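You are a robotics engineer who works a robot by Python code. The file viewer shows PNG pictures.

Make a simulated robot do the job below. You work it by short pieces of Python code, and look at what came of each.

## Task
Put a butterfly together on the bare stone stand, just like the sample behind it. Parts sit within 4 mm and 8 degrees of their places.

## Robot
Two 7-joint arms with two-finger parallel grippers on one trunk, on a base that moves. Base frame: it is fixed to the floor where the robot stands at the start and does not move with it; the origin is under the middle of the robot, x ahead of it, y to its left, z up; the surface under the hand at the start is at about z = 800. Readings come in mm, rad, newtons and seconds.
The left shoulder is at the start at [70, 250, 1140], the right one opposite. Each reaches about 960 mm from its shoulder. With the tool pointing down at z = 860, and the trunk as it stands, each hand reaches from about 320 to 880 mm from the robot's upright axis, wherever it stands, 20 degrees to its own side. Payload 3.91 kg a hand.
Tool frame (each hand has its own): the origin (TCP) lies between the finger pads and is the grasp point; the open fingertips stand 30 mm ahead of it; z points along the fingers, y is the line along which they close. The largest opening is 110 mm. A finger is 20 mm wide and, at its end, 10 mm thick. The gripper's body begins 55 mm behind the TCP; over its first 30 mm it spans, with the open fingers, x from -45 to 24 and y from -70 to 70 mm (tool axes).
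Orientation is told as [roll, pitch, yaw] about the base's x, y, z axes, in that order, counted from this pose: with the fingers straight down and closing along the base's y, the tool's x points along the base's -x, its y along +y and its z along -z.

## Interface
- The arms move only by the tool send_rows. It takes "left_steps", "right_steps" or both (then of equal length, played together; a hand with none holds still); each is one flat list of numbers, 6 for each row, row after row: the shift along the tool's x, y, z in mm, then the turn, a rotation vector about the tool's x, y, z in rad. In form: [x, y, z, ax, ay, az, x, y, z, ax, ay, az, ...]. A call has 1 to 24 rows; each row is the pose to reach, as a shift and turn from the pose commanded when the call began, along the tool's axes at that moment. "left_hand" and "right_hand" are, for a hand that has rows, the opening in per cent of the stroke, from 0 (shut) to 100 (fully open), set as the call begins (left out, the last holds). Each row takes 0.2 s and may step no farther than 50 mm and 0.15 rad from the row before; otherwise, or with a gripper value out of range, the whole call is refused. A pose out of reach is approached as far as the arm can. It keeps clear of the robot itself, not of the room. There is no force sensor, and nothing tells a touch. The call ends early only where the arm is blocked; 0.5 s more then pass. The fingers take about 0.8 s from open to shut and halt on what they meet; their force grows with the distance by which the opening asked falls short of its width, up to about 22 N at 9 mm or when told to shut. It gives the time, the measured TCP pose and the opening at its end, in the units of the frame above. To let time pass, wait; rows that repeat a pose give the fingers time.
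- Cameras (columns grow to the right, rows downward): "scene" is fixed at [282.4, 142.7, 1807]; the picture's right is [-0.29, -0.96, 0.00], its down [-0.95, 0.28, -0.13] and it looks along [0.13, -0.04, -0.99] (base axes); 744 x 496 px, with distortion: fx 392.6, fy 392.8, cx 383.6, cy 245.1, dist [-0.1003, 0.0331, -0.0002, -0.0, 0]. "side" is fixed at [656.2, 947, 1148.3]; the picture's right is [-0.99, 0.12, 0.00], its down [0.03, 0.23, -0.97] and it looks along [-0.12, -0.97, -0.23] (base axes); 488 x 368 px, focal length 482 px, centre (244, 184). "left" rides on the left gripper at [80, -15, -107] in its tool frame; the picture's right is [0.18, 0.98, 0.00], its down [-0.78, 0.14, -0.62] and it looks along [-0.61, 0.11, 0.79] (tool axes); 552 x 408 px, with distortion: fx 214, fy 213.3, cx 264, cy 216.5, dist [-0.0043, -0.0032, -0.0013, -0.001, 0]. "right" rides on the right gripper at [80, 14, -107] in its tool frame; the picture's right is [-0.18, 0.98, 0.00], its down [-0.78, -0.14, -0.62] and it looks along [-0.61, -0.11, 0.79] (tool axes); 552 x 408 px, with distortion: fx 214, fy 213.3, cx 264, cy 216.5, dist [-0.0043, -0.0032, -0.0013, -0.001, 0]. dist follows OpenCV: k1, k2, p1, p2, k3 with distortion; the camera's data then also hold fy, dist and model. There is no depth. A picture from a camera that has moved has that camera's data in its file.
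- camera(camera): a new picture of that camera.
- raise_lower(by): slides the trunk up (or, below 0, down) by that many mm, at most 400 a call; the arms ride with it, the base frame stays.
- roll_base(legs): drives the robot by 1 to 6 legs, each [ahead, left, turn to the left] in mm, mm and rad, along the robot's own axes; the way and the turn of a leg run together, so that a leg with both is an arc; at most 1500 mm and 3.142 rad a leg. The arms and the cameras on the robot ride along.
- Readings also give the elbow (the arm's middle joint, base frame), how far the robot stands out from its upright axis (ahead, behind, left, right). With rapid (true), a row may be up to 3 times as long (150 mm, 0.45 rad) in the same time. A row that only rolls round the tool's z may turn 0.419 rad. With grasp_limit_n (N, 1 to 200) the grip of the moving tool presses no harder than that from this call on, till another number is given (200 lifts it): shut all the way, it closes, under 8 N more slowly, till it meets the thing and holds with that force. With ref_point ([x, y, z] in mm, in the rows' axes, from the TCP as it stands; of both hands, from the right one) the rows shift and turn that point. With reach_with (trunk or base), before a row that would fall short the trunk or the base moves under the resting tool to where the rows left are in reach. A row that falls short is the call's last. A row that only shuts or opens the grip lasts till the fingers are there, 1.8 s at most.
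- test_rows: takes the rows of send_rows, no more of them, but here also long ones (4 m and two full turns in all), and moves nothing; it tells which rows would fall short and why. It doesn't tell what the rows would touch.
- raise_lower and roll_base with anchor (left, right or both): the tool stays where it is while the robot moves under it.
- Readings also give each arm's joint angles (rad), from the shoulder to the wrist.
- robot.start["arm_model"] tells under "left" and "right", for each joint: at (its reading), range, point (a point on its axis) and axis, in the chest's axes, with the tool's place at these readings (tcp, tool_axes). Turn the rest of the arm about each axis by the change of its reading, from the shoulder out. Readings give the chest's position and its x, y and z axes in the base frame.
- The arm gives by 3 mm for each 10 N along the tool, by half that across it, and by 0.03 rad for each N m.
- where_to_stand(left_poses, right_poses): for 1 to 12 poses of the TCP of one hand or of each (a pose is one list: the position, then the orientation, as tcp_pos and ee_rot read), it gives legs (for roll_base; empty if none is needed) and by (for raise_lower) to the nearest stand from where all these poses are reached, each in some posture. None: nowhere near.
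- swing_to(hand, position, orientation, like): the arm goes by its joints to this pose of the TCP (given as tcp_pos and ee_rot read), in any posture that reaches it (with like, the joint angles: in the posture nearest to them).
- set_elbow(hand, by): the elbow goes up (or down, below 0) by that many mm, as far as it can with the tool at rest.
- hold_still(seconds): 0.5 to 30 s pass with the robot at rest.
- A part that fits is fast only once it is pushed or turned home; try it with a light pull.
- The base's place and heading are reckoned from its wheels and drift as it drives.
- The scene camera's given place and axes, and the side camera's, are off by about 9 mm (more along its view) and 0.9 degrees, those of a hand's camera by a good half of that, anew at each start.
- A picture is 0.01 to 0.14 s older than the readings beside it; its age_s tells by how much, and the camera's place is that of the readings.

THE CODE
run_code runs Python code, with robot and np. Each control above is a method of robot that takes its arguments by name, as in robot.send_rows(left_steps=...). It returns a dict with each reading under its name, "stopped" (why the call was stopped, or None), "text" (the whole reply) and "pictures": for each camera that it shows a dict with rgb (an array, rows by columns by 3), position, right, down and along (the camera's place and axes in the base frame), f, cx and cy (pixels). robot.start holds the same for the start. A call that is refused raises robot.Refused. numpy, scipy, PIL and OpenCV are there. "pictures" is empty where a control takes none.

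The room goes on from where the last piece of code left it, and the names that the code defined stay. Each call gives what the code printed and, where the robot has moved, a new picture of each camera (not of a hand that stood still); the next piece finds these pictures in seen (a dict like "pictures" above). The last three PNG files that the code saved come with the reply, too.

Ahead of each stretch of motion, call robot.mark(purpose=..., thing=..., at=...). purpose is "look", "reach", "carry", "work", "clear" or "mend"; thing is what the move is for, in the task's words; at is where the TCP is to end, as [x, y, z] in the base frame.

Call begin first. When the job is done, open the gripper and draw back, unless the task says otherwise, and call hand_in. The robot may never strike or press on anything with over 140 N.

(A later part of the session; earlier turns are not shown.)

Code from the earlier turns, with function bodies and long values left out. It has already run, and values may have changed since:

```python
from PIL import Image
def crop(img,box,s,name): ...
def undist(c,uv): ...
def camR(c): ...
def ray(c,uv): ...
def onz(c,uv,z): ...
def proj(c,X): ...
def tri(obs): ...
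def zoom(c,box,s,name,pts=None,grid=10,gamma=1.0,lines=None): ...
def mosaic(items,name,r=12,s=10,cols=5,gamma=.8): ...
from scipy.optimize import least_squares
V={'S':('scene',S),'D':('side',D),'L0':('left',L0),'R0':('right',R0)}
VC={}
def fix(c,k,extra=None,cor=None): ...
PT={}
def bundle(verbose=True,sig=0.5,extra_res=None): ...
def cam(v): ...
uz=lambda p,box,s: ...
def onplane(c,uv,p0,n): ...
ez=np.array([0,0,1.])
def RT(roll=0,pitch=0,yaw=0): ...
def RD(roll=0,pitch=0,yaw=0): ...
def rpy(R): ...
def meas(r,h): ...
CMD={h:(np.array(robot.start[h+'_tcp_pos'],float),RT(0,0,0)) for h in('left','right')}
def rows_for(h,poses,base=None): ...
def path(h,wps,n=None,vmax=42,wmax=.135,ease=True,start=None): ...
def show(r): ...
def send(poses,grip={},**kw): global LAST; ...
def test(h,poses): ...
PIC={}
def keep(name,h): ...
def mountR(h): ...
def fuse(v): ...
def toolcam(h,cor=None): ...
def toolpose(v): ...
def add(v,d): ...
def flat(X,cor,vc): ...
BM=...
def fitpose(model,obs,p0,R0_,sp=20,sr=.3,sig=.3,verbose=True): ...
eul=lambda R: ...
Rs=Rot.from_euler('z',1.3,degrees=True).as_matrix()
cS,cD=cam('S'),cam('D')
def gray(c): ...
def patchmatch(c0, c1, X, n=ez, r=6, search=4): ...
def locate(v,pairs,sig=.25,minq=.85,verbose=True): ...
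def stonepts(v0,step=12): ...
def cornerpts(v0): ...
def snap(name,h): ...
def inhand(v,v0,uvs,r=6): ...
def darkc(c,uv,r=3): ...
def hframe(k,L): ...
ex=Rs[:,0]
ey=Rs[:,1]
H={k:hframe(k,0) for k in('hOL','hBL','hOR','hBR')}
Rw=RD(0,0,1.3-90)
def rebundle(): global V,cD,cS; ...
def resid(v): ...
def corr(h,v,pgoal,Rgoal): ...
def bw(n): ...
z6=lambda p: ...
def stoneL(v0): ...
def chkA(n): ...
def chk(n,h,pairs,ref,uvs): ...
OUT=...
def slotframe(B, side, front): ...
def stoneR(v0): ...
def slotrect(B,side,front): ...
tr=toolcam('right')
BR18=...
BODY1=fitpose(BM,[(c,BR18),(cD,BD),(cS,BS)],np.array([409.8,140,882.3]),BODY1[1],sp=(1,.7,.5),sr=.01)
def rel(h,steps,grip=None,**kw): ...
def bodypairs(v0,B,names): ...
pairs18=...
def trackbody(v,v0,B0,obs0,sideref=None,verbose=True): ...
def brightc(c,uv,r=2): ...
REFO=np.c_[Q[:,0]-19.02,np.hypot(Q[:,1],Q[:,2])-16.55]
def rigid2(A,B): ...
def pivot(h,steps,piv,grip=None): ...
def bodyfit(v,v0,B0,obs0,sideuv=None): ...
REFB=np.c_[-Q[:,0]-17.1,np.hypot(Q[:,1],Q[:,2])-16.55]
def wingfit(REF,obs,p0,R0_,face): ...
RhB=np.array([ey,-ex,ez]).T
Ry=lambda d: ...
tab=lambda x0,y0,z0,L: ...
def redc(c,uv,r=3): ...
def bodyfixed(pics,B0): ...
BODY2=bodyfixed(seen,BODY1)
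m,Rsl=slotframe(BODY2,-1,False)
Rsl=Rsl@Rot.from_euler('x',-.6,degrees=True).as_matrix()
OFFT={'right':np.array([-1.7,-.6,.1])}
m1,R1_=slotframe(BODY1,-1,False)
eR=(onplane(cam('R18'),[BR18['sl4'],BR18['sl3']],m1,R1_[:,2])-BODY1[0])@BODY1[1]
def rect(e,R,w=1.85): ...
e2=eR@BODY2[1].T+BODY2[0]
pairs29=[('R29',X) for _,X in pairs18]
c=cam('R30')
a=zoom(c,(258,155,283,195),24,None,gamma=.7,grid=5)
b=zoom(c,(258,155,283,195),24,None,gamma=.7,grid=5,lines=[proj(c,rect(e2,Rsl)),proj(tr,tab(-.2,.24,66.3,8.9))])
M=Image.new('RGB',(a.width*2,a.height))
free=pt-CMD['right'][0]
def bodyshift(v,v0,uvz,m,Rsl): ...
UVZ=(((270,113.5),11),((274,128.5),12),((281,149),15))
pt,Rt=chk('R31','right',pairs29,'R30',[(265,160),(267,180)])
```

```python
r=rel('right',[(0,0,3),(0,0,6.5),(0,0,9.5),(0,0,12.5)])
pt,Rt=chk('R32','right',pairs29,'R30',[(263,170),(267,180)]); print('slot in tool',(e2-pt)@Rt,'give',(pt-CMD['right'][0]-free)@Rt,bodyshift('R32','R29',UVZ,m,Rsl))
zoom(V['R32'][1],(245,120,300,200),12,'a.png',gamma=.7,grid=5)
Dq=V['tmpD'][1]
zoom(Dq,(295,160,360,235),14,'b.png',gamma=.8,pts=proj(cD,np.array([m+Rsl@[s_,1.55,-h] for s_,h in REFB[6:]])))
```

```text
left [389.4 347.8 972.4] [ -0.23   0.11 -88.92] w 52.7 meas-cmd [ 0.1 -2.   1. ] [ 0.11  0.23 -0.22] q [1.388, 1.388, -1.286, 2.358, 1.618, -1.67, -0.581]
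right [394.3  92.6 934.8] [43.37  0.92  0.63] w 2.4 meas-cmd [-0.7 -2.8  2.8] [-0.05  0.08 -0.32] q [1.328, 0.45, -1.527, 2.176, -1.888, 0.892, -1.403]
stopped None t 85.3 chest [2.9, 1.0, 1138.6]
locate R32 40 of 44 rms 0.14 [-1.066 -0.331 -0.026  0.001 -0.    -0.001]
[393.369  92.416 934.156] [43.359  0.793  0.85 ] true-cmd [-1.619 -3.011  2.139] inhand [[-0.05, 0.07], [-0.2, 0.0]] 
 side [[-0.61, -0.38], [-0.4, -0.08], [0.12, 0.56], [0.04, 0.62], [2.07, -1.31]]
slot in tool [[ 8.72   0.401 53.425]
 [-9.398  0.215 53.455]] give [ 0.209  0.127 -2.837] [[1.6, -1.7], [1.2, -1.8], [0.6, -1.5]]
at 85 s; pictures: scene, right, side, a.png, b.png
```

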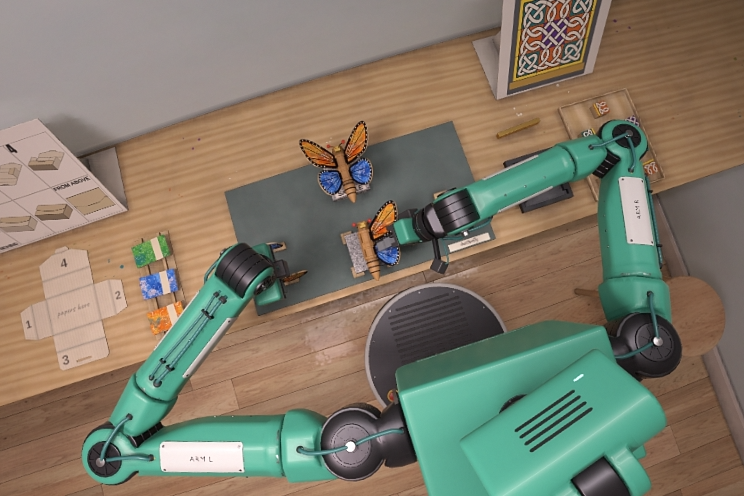

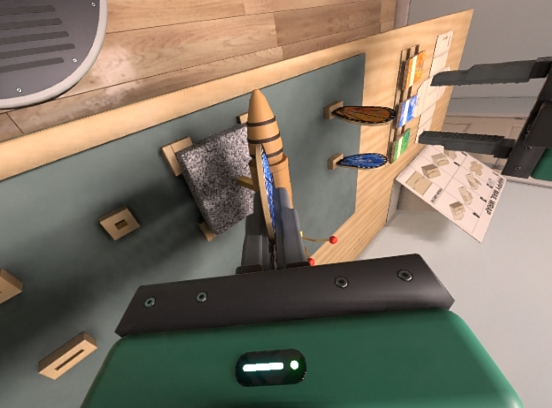

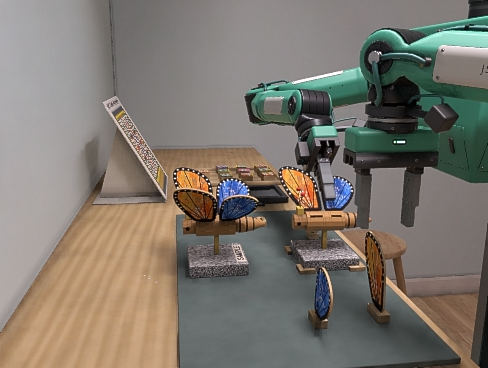

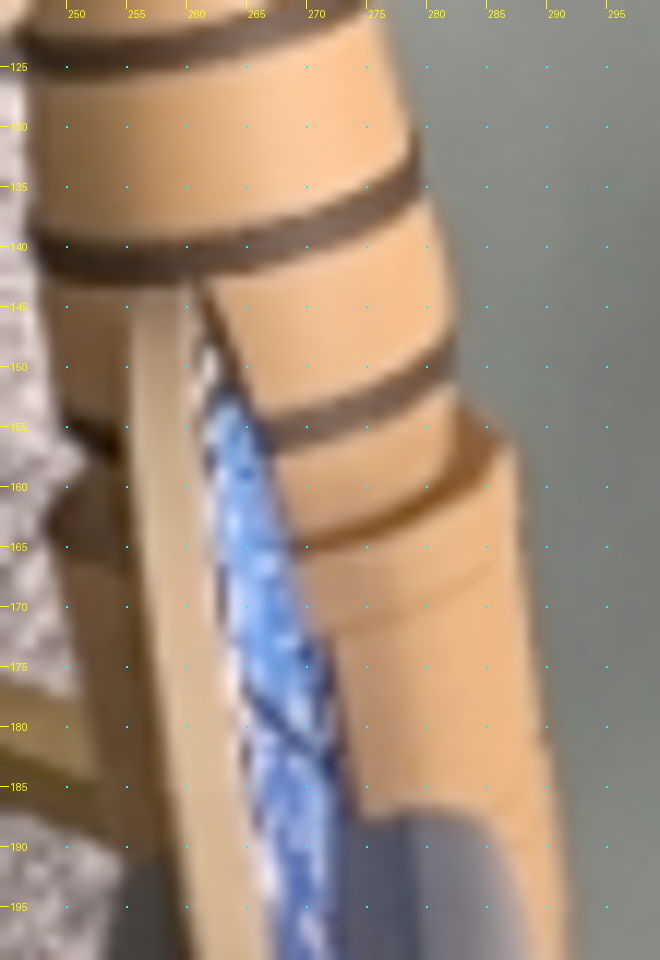

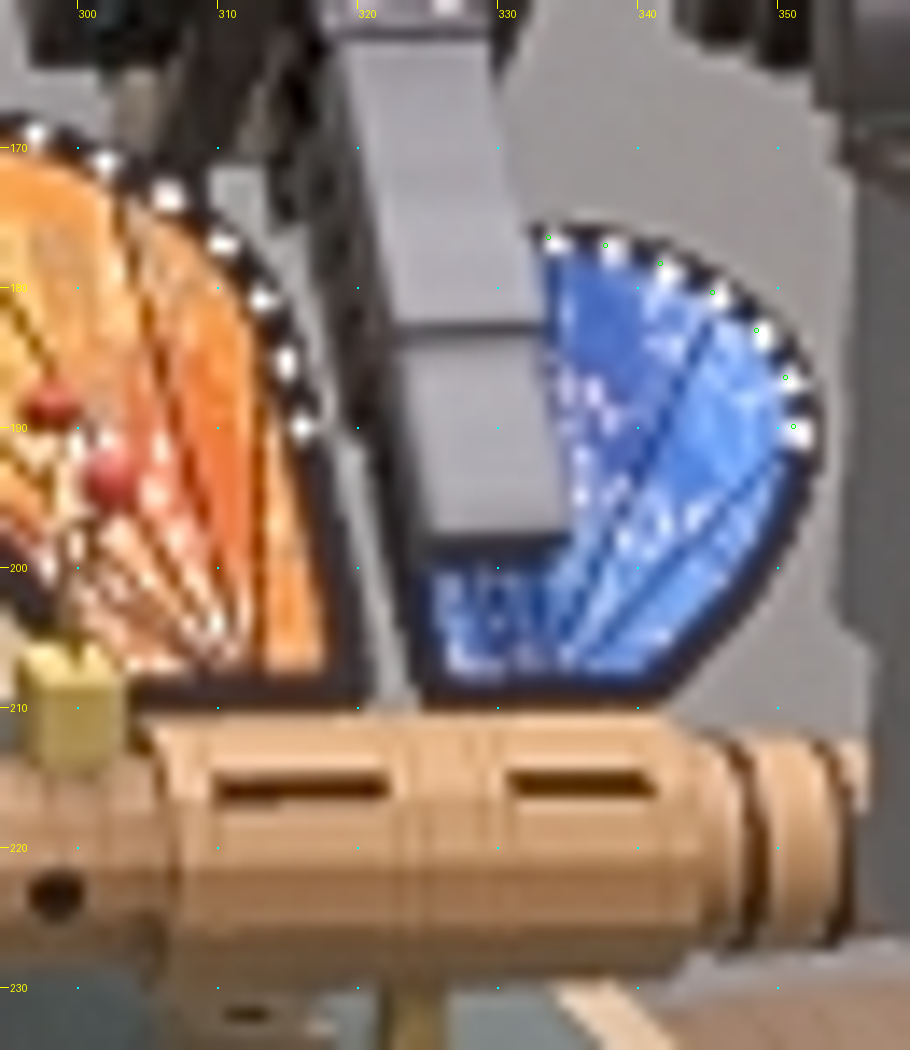

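```python
p0,R0c=CMD['right']
robot.mark(purpose='clear',thing='right blue wing',at=(p0+R0c@[0,0,-128]).round(0).tolist())
r=rel('right',[(0,0,-3.3)])
p0,R0c=CMD['right']
ps=[CMD['right']]+path('right',[(p0+R0c@[0,0,-125],R0c)])
t=test('right',ps)
if 'every row' in t['text']: r=send({'right':ps},{'right':24})
```

```text
left [388.4 348.9 971.6] [ -0.17   0.23 -88.81] w 52.7 meas-cmd [-0.9 -0.9  0.2] [ 0.23  0.18 -0.11] q [1.388, 1.388, -1.286, 2.358, 1.62, -1.67, -0.581]
right [394.5  92.6 935.1] [43.26  0.97  0.92] w 2.4 meas-cmd [-0.6 -0.6  0.7] [-0.17  0.13 -0.03] q [1.33, 0.452, -1.525, 2.178, -1.881, 0.894, -1.407]
stopped None t 85.8 chest [3.2, 0.8, 1138.7]
every row is in reach
left [388.5 348.8 971.6] [ -0.17   0.23 -88.81] w 52.7 meas-cmd [-0.8 -1.   0.2] [ 0.23  0.18 -0.11] q [1.389, 1.386, -1.285, 2.358, 1.621, -1.674, -0.583]
right [ 396.2    7.6 1027.3] [43.14  0.97  0.92] w 26.6 meas-cmd [-1.6  0.3  2.1] [-0.28  0.13 -0.03] q [1.477, 0.693, -1.377, 2.3, -1.538, 0.963, -1.546]
stopped None t 87.6 chest [2.9, 1.7, 1137.7]
at 88 s; pictures: scene, right, side
```

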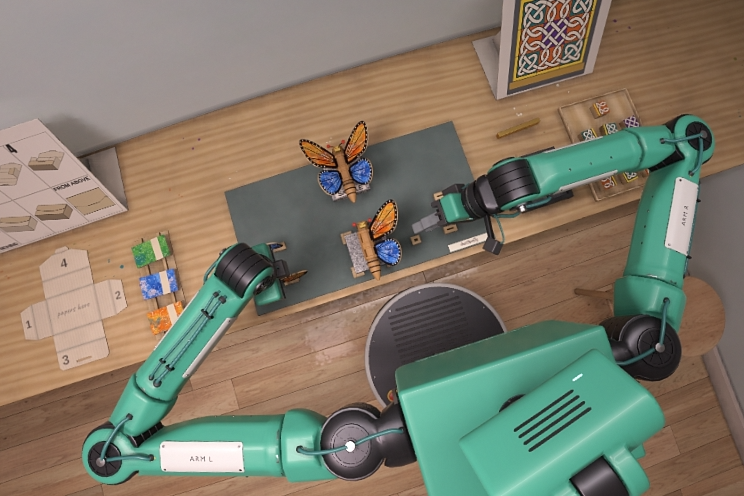

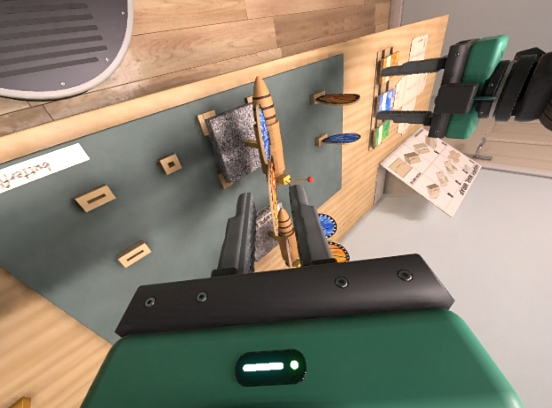

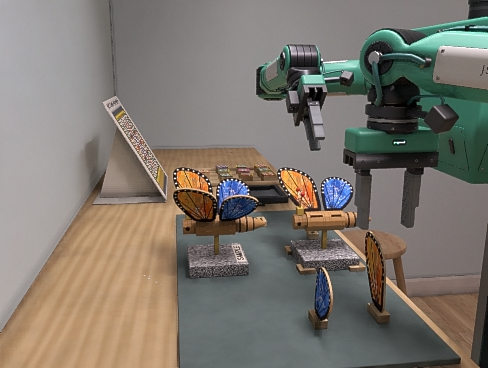

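```python
keep('R33','right'); fuse('R33'); PICR33=dict(seen)
snap('L14','left'); tl=toolcam('left')
hpL=cornerpts('L13')
pt,Rt=locate('L14',hpL); print(pt,np.degrees(rpy(Rt)),pt-CMD['left'][0])
c1=cam('L1')
do=[uz(p,(0,0),8) for p in[(294,401),(234,412),(176,437),(132,484),(108,554),(106,641),(118,733),(141,823),(174,911),(229,985),(298,1002),(354,981),(400,944),(440,905)]]
RhO=np.array([-ey,ex,ez]).T
pw,Rw_=wingfit(REFO,[(c1,dict(enumerate(do)))],H['hOL']+[0,0,1.5],RhO,1.55); print((pw-H['hOL'])@RhO,eul(RhO.T@Rw_))
dbl=[uz(p,(0,0),8) for p in[(1043,597),(1012,594),(979,577),(947,541),(913,482),(884,408),(862,318),(851,235),(849,160),(858,95),(878,52),(911,42),(950,65)]]
pw,Rw_=wingfit(REFB,[(c1,dict(enumerate(dbl)))],H['hBL']+[0,0,1.5],RhB,-1.55); print((pw-H['hBL'])@RhB,eul(RhB.T@Rw_))
c=cam('L14')
L=[proj(c,[H['hOL']+Rs@[dx,s_,h] for s_,h in OUT]) for dx in(-1.55,1.55)]
a=zoom(c,(240,110,290,230),10,None,gamma=.6,grid=5,pts=proj(c,[H['hOL']+Rs@[x,y,0] for x in(-9,9) for y in(-18.6,18.6)]));b=zoom(c,(240,110,290,230),10,None,gamma=.6,grid=5,lines=L)
M=Image.new('RGB',(a.width*2,a.height)); M.paste(a,(0,0)); M.paste(b,(a.width,0)); M.save('a.png')
V['tmpD0']=('side',PIC['R19']['side'])
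BODY3=bodyfixed(PICR33,BODY1)
zoom(PICR33['side'],(270,155,365,235),13,'b.png',gamma=.8,grid=5)
```

```text
R33 mount [  79.427   13.642 -107.359] [[-0.1807, 0.9835, -0.0004], [-0.776, -0.1428, -0.6144], [-0.6044, -0.1107, 0.789]] 0.032
locate L14 8 of 8 rms 0.08 [-0.128 -0.064 -0.405  0.001  0.001 -0.   ]
[390.354 349.278 971.892] [ -0.216   0.193 -88.805] [ 1.042 -0.478  0.498]
res [ 0.1  0.   0.   0.1  0.2  0.  -0.  -0.5  0.2  0.3 -0.1 -0.2 -0.1  0.2 -0.3 -0.1  0.1 -0.  -0.  -0.2 -0.1  0.2  0.2  0.3  0.1  0.3 -0.  -0.2] 
 sd [0.465 0.289 0.785 0.01  0.007 0.007]
[-0.725 -0.051  1.025] [-0.12  3.79 -0.32]
res [ 0.2  0.1  0.1 -0.   0.   0.2 -0.4  0.  -0.3 -0.1 -0.1 -0.5 -0.   0.1  0.2  0.2  0.2  0.1  0.3  0.2  0.3  0.2 -0.1 -0.1 -0.5 -0.2] 
 sd [0.482 0.285 1.173 0.01  0.008 0.007]
[ 0.348 -0.037  0.576] [0.66 4.27 0.96]
res [ 0.1  0.2 -0.1 -0.1  0.   0.  -0.1  0.   0.1 -0.1 -0.   0. ] 
 sd [0.185 0.37  0.153 0.01  0.005 0.007]
[409.534 140.705 882.825] [2.   0.5  0.39]
at 88 s; pictures: a.png, b.png
```

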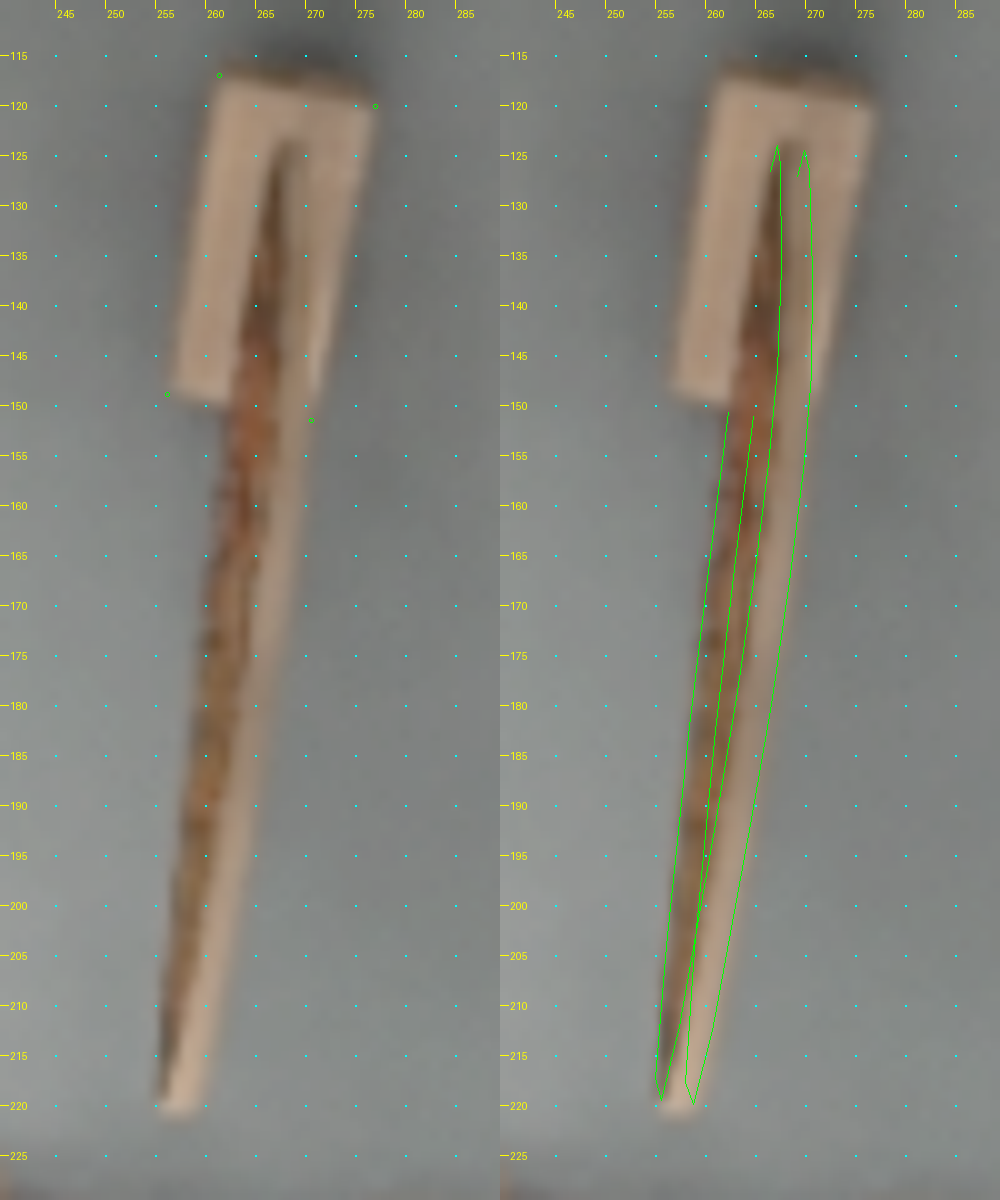

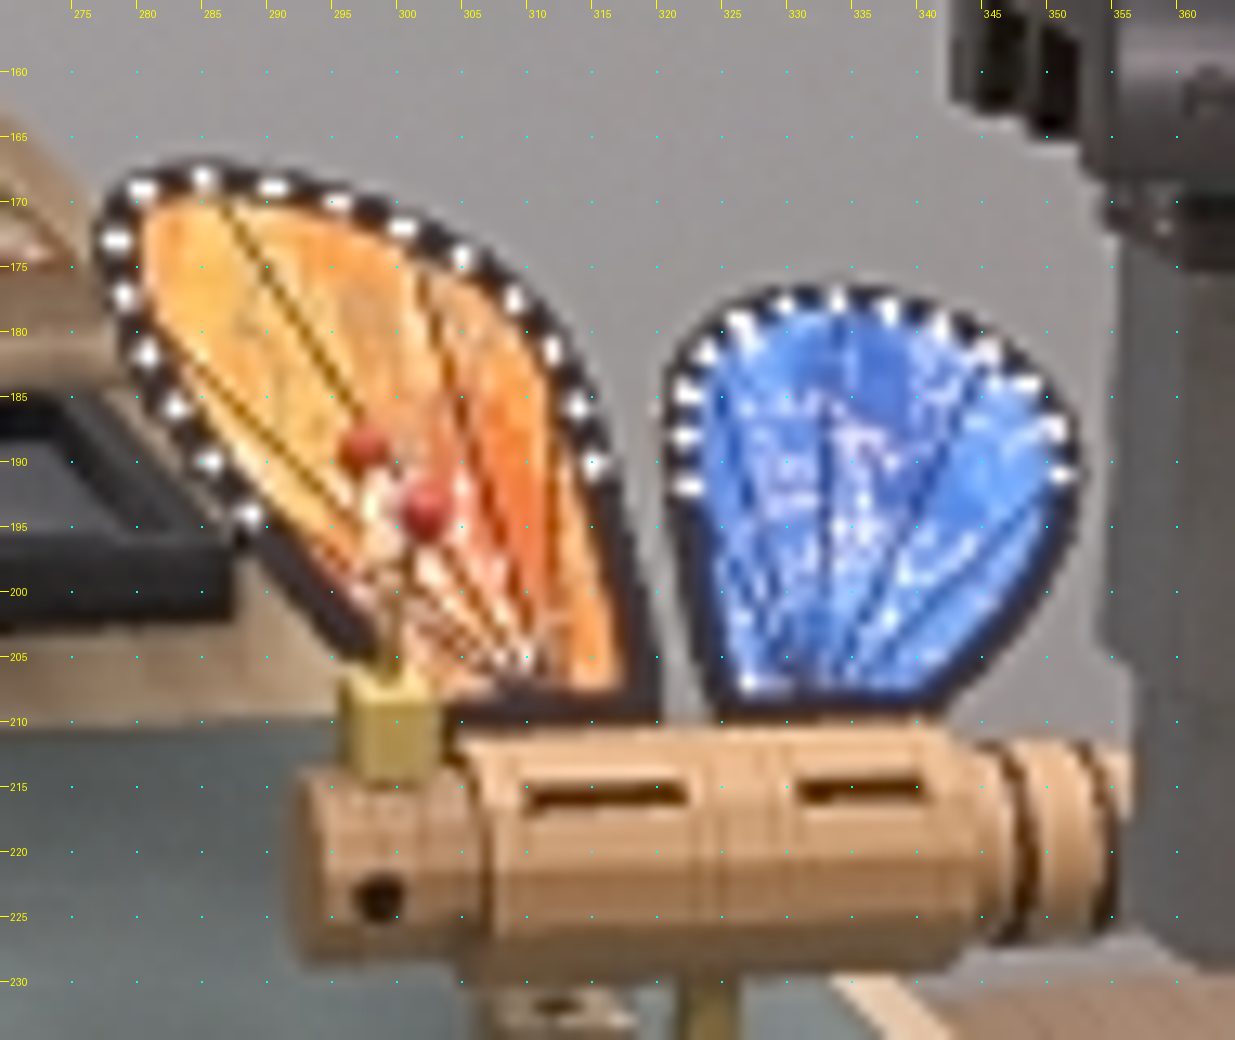

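```python
Rg=Rw@Ry(3.6); root=H['hOL']-ey*.2+[.1,0,0]; pW=root-Rg@[0,0,58]; print(pW)
robot.mark(purpose='reach',thing='left orange wing',at=pW.round(0).tolist())
g=corr('left','L14',pW,Rg)
r=send({'left':path('left',[g],n=4)},{'left':24})
snap('L15','left')
hpL=[('L14',PT[n]) for n in('hOL_NL','hOL_NR','hOL_FL','hBL_NR','hBL_NL','matFL','matNL','brFL','brNL')]
pt,Rt=locate('L15',hpL); print(pt,np.degrees(rpy(Rt)),'root in tool',(root-pt)@Rt)
dy=((root-pt)@Rt)[1]
if abs(dy)<2:
    r=rel('left',[(0,dy,0)]*3,0)
    snap('L16','left'); pt16,Rt16=locate('L16',hpL); print('root in tool',(root-pt16)@Rt16,eul(Rg.T@Rt16))
    if 1<r['left_gripper_width']<5:
        robot.mark(purpose='carry',thing='left orange wing',at=[429,188,938])
        p0,R0c=CMD['left']
        r=send({'left':[(p0+[0,0,z],R0c) for z in(3,8,15,27,45,60)]})
```

```text
[390.417 346.281 877.064]
left [388.9 345.6 876.2] [ -0.06   3.32 -88.87] w 26.8 meas-cmd [-0.5 -1.2 -0.4] [-0.09  0.28 -0.25] q [1.201, 1.344, -1.405, 2.351, 1.346, -1.539, -0.541]
right [ 396.     7.7 1027.1] [43.14  0.97  0.92] w 26.6 meas-cmd [-1.8  0.4  1.9] [-0.28  0.13 -0.03] q [1.477, 0.693, -1.377, 2.3, -1.538, 0.963, -1.546]
stopped None t 88.8 chest [2.8, 1.5, 1137.7]
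locate L15 4 of 9 rms 0.15 [-0.006 -0.449  0.109  0.001  0.    -0.001]
[389.732 345.538 876.486] [ -0.186   3.284 -88.894] root in tool [ 1.082  0.873 57.461]
left [389.4 346.3 876.4] [  0.23   3.15 -88.52] w 2.4 meas-cmd [-0.8 -0.5 -0.2] [-0.25 -0.01  0.07] q [1.201, 1.347, -1.403, 2.353, 1.342, -1.536, -0.538]
right [ 395.9    7.4 1027.1] [43.14  0.97  0.92] w 26.6 meas-cmd [-1.9  0.1  1.9] [-0.28  0.13 -0.03] q [1.477, 0.693, -1.377, 2.3, -1.538, 0.963, -1.546]
stopped None t 89.7 chest [2.8, 1.3, 1137.8]
locate L16 4 of 9 rms 0.26 [-0.29   0.534 -0.29  -0.     0.    -0.001]
root in tool [ 1.042 -0.012 57.921] [-0.2  -0.38 -0.15]
left [389.3 346.2 937. ] [  0.11   3.38 -88.46] w 2.4 meas-cmd [-0.9 -0.6  0.4] [-0.03  0.11  0.14] q [1.297, 1.354, -1.304, 2.37, 1.494, -1.66, -0.539]
right [ 396.1    7.7 1026.9] [43.14  1.09  0.74] w 26.6 meas-cmd [-1.7  0.4  1.7] [-0.28  0.25 -0.2 ] q [1.477, 0.693, -1.377, 2.3, -1.538, 0.963, -1.546]
stopped None t 91.4 chest [2.9, 1.5, 1137.7]
at 91 s; pictures: scene, left, side
```

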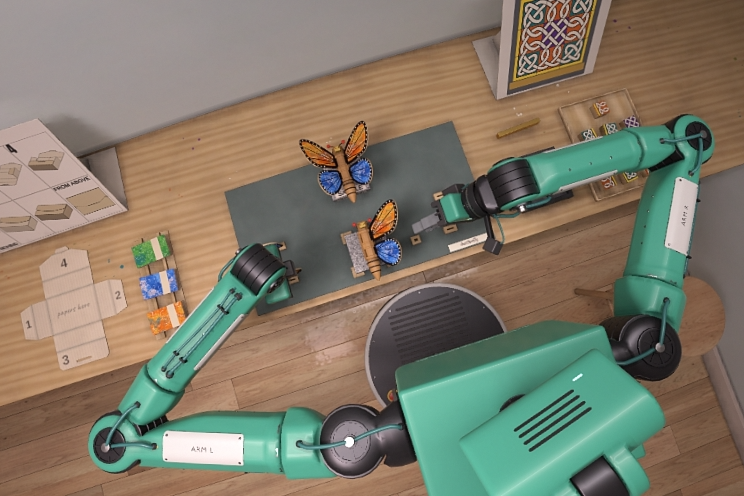

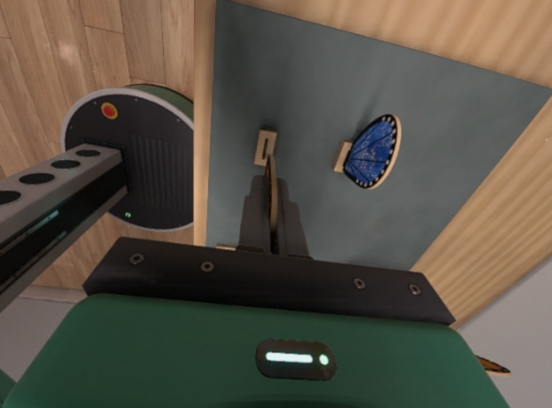

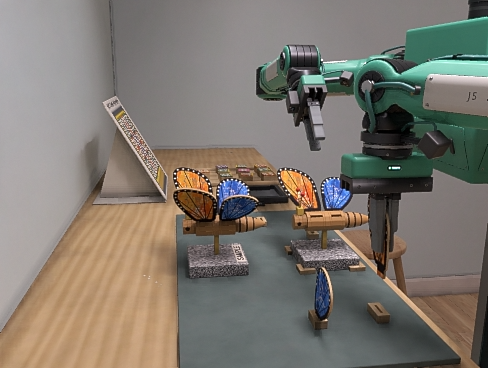

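```python
keep('L17','left'); fuse('L17'); pt,Rt=locate('L17',hpL); c=cam('L17')
def tabL(x0,y0,z0,L): return np.array([[x0+L,y0+1.53,z0],[x0+L,y0-1.53,z0],[x0-L,y0-1.53,z0],[x0-L,y0-1.53,z0-12]])
a=zoom(V['L16'][1],(248,122,288,192),14,None,gamma=.55,grid=5,pts=proj(cam('L16'),[H['hOL']+Rs@[x,y,0] for x in(-9,9) for y in(-18.6,18.6)])); b=zoom(V['L17'][1],(248,122,288,192),14,None,gamma=.55,grid=5,pts=proj(c,[H['hOL']+Rs@[x,y,0] for x in(-9,9) for y in(-18.6,18.6)])); d_=zoom(V['L17'][1],(248,122,288,192),14,None,gamma=.55,grid=5,lines=[proj(tl,tabL(1.0,0,68.8,10.8))])
M=Image.new('RGB',(a.width*3,a.height)); M.paste(a,(0,0)); M.paste(b,(a.width,0)); M.paste(d_,(2*a.width,0)); M.save('a.png')
zoom(seen['side'],(360,225,405,325),11,'b.png',gamma=.7,grid=5,pts=proj(cD,np.r_[tabL(1.0,0,68.8,10.8),[[9,-1.5,30],[9,-11,30]]]@Rt.T+pt))
```

```text
L17 mount [  81.117  -11.79  -107.327] [[0.1784, 0.984, -0.0009], [-0.7752, 0.1399, -0.616], [-0.606, 0.1106, 0.7877]] 0.039
locate L17 5 of 9 rms 0.16 [ 0.177 -0.065  0.356  0.    -0.     0.001]
at 91 s; pictures: a.png, b.png
```

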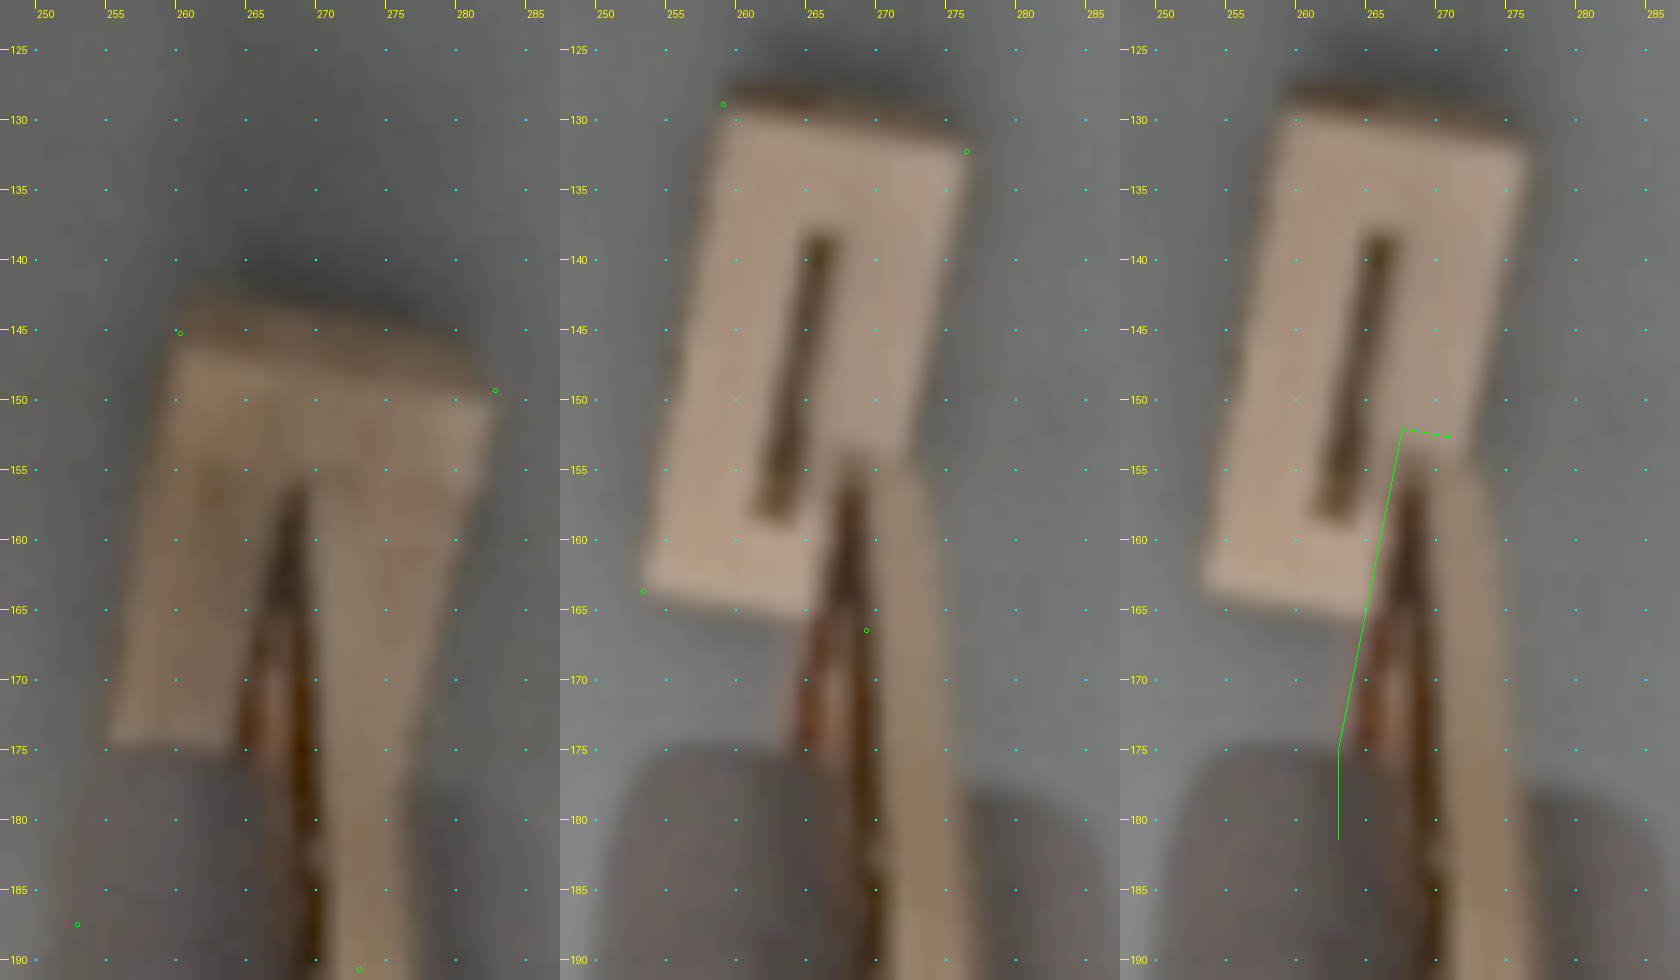

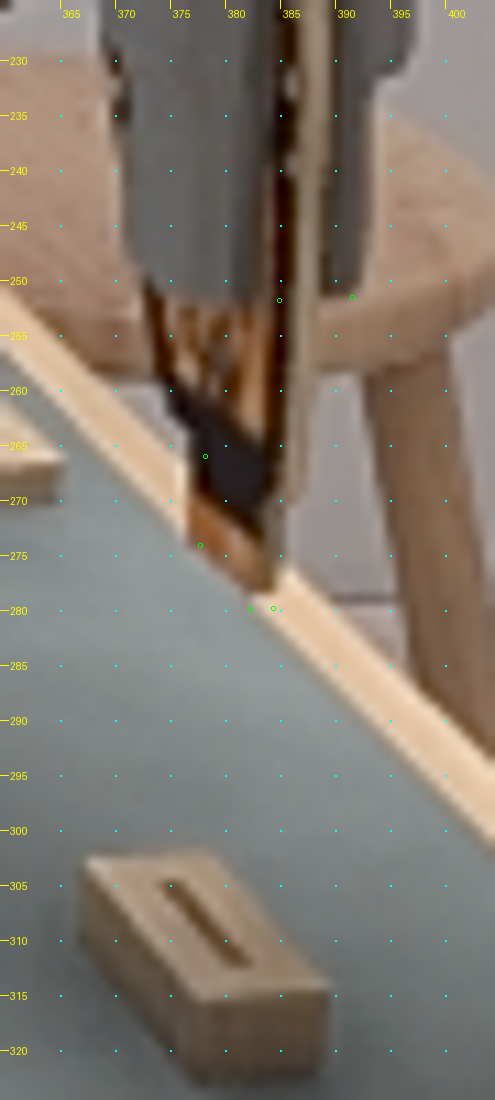

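```python
sl=onz(c,[(266.2,137.9),(262.6,158.8)],819.2); print(sl,sl.mean(0)-H['hOL'])
hc16=onz(cam('L16'),[(260.1,145.9),(283,150)],819.2).mean(0); hc17=onz(c,[(259.3,129),(276.6,132.3)],819.2).mean(0); print(hc16,hc17)
print('root in tool',(sl.mean(0)+hc16-hc17-ey*.2-pt16)@Rt16)
print(onplane(tl,[(267.4,153.4),(270.9,154)],[0,0,67.5],ez))
tipW=np.array([.4,0,67.5])
m,Rsl=slotframe(BODY3,1,True); print(m,np.degrees(rpy(Rsl)))
OFFT['left']=np.array([1.0,0,0.])
hovW=m-Rsl@(tipW+[0,0,13])-OFFT['left']
ps=path('left',[([400,325,975],RD(-10,2,-62)),([422,268,985],RD(-28,1,-22)),(hovW-Rsl@[0,0,18],Rsl),(hovW,Rsl)])
print(len(ps),hovW); t=test('left',ps+[(m-Rsl@[0,0,50],Rsl)])
if 'every row' in t['text']: r=send({'left':ps})
```

```text
[[389.61  361.38  819.2  ]
 [390.429 338.892 819.2  ]] [-0.21   0.014  0.022]
[389.847 368.263 819.2  ] [389.89  368.736 819.2  ]
root in tool [ 0.594 -0.377 57.873]
[[11.171 -1.684 67.5  ]
 [11.189  1.304 67.5  ]]
[428.591 151.345 895.455] [-39.698   0.496   0.394]
15 [428.174 202.769 957.388]
every row is in reach
left [427.7 202.3 960.3] [-39.88   0.57   0.4 ] w 2.4 meas-cmd [-0.5 -0.5  2.9] [-0.18  0.08  0.01] q [1.213, 1.246, -1.274, 2.267, 1.868, -1.038, 0.904]
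right [ 395.8    7.7 1027.1] [43.26  1.03  0.74] w 26.6 meas-cmd [-2.   0.4  1.9] [-0.17  0.19 -0.2 ] q [1.47, 0.693, -1.382, 2.302, -1.546, 0.96, -1.546]
stopped None t 94.9 chest [2.9, 0.7, 1141.8]
at 95 s; pictures: scene, left, side
```

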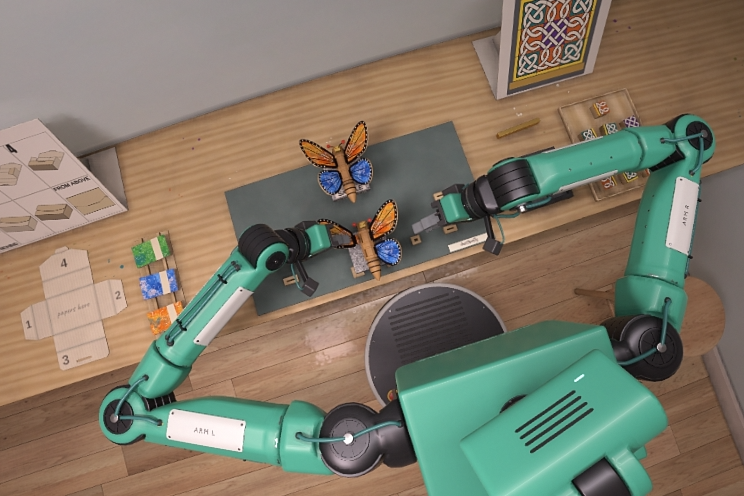

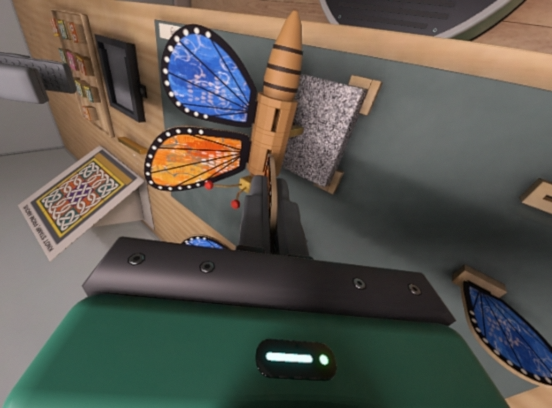

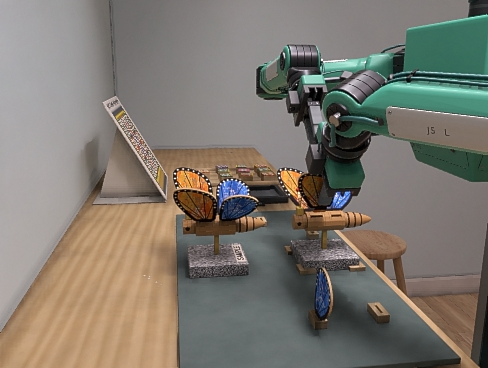

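```python
keep('L18','left'); fuse('L18')
pairsL=[('L5',PT[n]) for n in('brNL','brFL','hBL_NR')]+[('L17',PT[n]) for n in('hOL_NR','hBL_NR','hBL_NL')]+[('R5',np.array([409.3,140.3,828.5])+Rs@[x,y,0]) for x in np.arange(-42,43,14) for y in (42,28,14)]
pt,Rt=locate('L18',pairsL); c=cam('L18'); print(pt,np.degrees(rpy(Rt)),pt-CMD['left'][0])
names=[n for n in PT if 8<proj(c,PT[n])[0][0]<544 and 8<proj(c,PT[n])[0][1]<330 and n[:2] in('br','hO','hB','ma')]
mosaic([(c,proj(c,PT[n])[0],n) for n in names]+[(c,proj(c,BODY3[0]+BODY3[1]@np.array(BM[n],float))[0],n) for n in('aL','aR','btail')],'c.png',r=9,s=12,cols=7,gamma=.6)
L=[proj(c,slotrect(BODY3,1,f)) for f in(True,False)]
a=zoom(c,(245,95,300,185),13,None,gamma=.6,grid=5); b=zoom(c,(245,95,300,185),13,None,gamma=.6,grid=5,lines=L+[proj(tl,tabL(.4,-.2,67.5,10.8))])
M=Image.new('RGB',(a.width*2,a.height)); M.paste(a,(0,0)); M.paste(b,(a.width,0)); M.save('a.png')
snap('R34','right'); locate('R34',pairs29); c34=cam('R34')
a=zoom(c34,(250,115,350,205),8,None,gamma=.8,grid=5,pts=proj(c34,tabL(.4,-.2,67.5,10.8)@Rt.T+pt)); b=zoom(seen['side'],(290,180,350,235),13,None,gamma=.7,grid=5,pts=proj(cD,tabL(.4,-.2,67.5,10.8)@Rt.T+pt))
M=Image.new('RGB',(a.width+b.width,a.height)); M.paste(a,(0,0)); M.paste(b,(a.width,0)); M.save('b.png')
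```

```text
L18 mount [  78.595  -12.927 -105.849] [[0.1794, 0.9838, -0.0031], [-0.7736, 0.1391, -0.6183], [-0.6078, 0.1133, 0.786]] 0.052
locate L18 21 of 27 rms 0.09 [ 0.161 -2.032 -0.233  0.002  0.     0.002]
[426.726 202.307 958.315] [-39.642   0.525   0.406] [-1.448 -0.462  0.927]
locate R34 22 of 44 rms 0.19 [ 0.193 -0.481  0.734 -0.002 -0.004  0.001]
at 95 s; pictures: c.png, a.png, b.png
```

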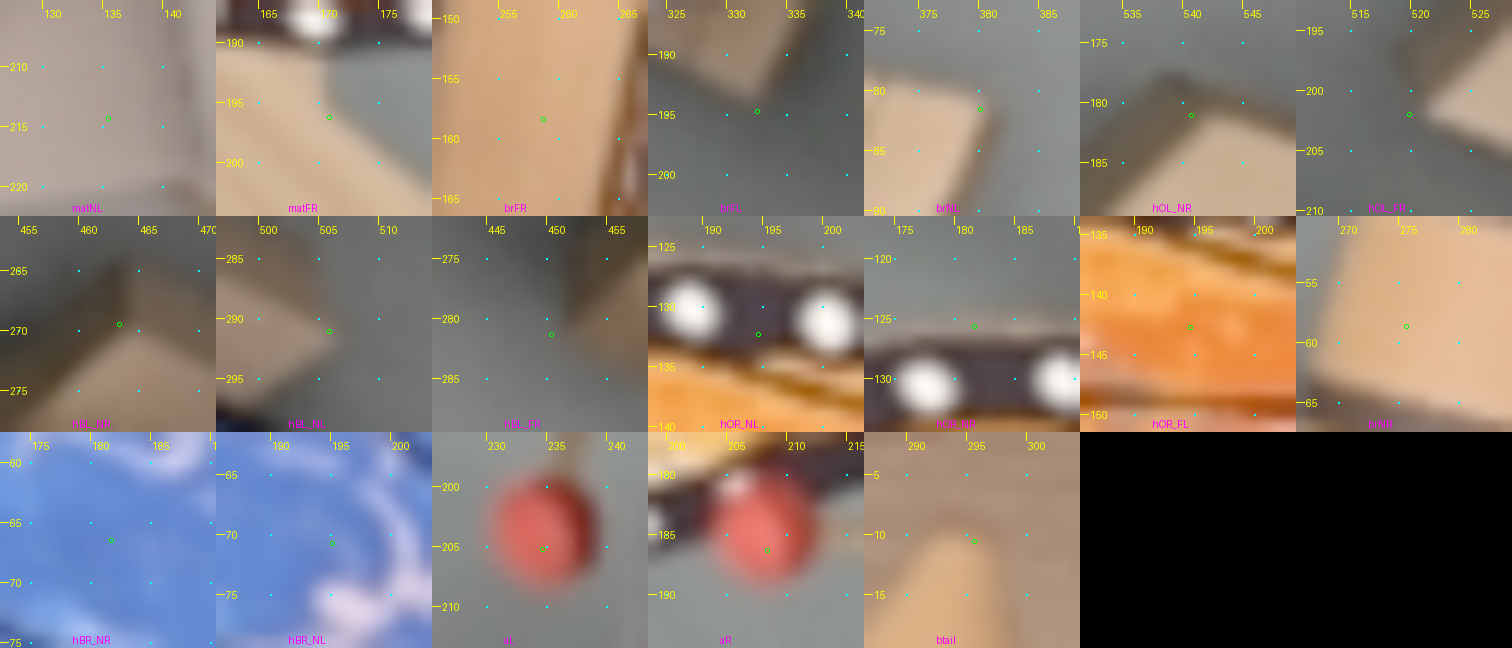

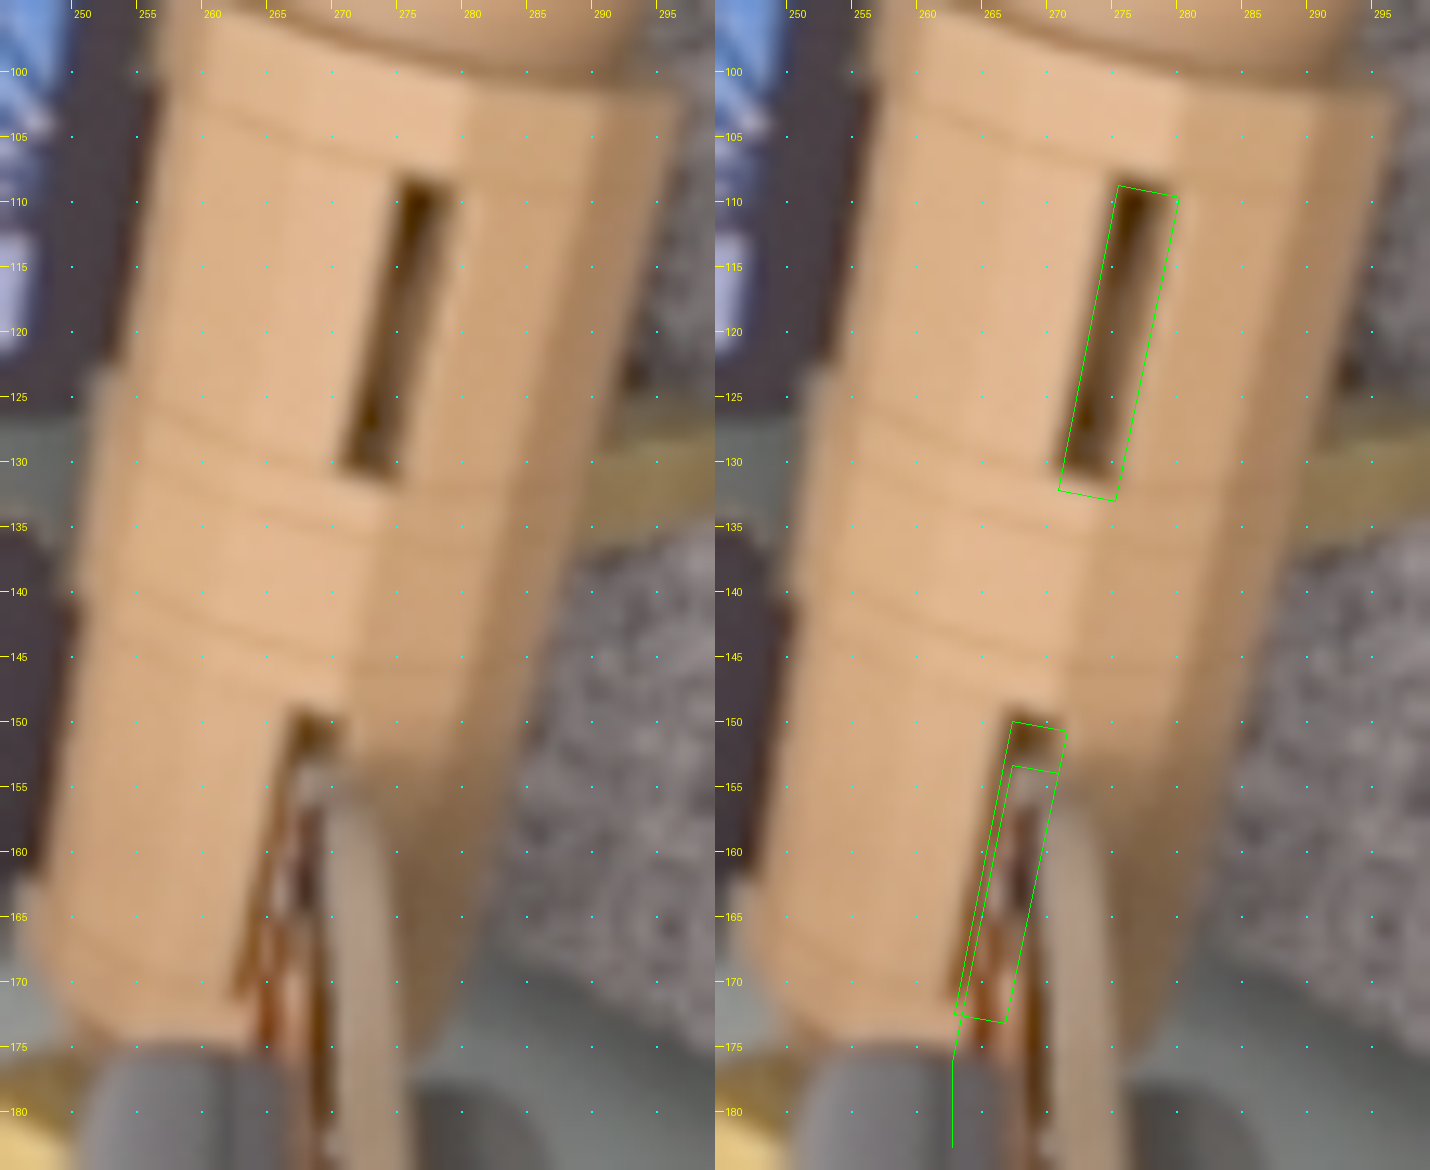

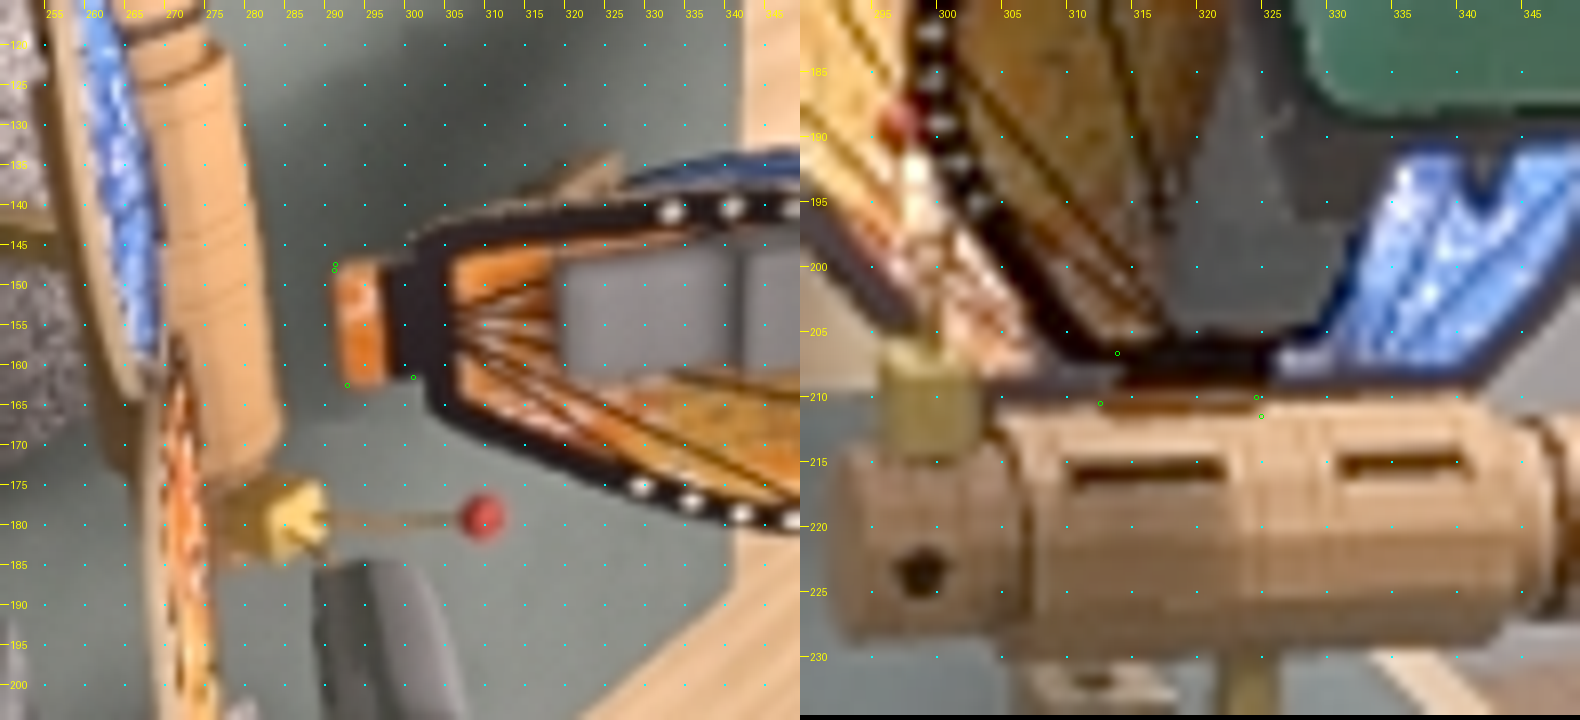

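```python
def locate_manual(v,d,sig=.4):
    h,c=V[v]; Xs=np.array([PT[n] for n in d]); Us=np.array(list(d.values()))
    f=lambda x:np.r_[((proj(fix(c,h,x),Xs)-Us)/sig).ravel(),x/np.array([.8,.8,.8,.002,.002,.002])]
    s=least_squares(f,np.zeros(6)); VC[v]=s.x; print((s.fun[:-6]*sig).round(1),s.x); return toolpose(v)
pt,Rt=locate_manual('L18',{'matFR':(170.5,195.8),'brFL':(332.5,193.6),'brNL':(380.6,80.6),'hOL_NR':(540.9,181),'hOL_FR':(521.3,202.1),'hBL_NR':(464.3,270),'hBL_NL':(506.3,291.7),'hBL_FR':(450.7,281)})
c=cam('L18'); print(pt,np.degrees(rpy(Rt)),pt-CMD['left'][0])
BL18={'sr4':(277.3,108.2),'sr3':(272.7,131.4),'sr2':(269,149.3),'sr1':(264.3,171.7),'aL':(234.8,204),'aR':(208.1,184.7)}
BODY4=fitpose(BM,[(c,BL18)],BODY3[0],BODY3[1],sp=(.7,.4,.4),sr=.008); print(BODY4[0],eul(BODY4[1]))
m,Rsl=slotframe(BODY4,1,True)
eF=onplane(c,[BL18['sr2'],BL18['sr1']],m,Rsl[:,2]); e=(eF-pt)@Rt; print('slot ends in tool',e,'rot',eul(Rt.T@Rsl))
tipW=np.array([.45,-.2,67.5]); d=e.mean(0)-tipW-[0,0,2.2]; print(d)
r=rel('left',[d*[.7,.7,.45],d*[1,1,.8],d])
```

```text
[ 0.3 -0.1  0.1  0.7  0.2  0.1  0.9 -0.2 -0.6 -0.3 -0.6 -0.4  0.  -0.4 -0.1  0.5] [ 0.384 -1.289  0.528  0.002  0.001 -0.001]
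[427.693 202.554 957.908] [-39.739   0.616   0.534] [-0.48  -0.215  0.52 ]
res [ 0.3 -0.3  0.1  0.   0.1 -0.1  0.3 -0.  -0.5  0.1 -0.1  0.4] 
 sd [0.2   0.242 0.259 0.006 0.006 0.005]
[409.583 140.115 882.573] [1.84 0.81 0.26]
slot ends in tool [[  9.842   0.262  81.375]
 [-12.463   0.103  81.502]] rot [0.12 0.33 0.09]
[-1.76   0.382 11.739]
left [429.9 193.6 949.9] [-39.88   0.57   0.4 ] w 2.4 meas-cmd [-0.  -2.   1.8] [-0.18  0.08  0.01] q [1.197, 1.223, -1.285, 2.26, 1.838, -1.023, 0.915]
right [ 396.     7.6 1027. ] [43.26  1.03  0.74] w 26.6 meas-cmd [-1.8  0.3  1.8] [-0.17  0.19 -0.2 ] q [1.47, 0.693, -1.382, 2.302, -1.546, 0.96, -1.546]
stopped None t 95.8 chest [3.1, 0.6, 1141.8]
at 96 s; pictures: scene, left, side
```

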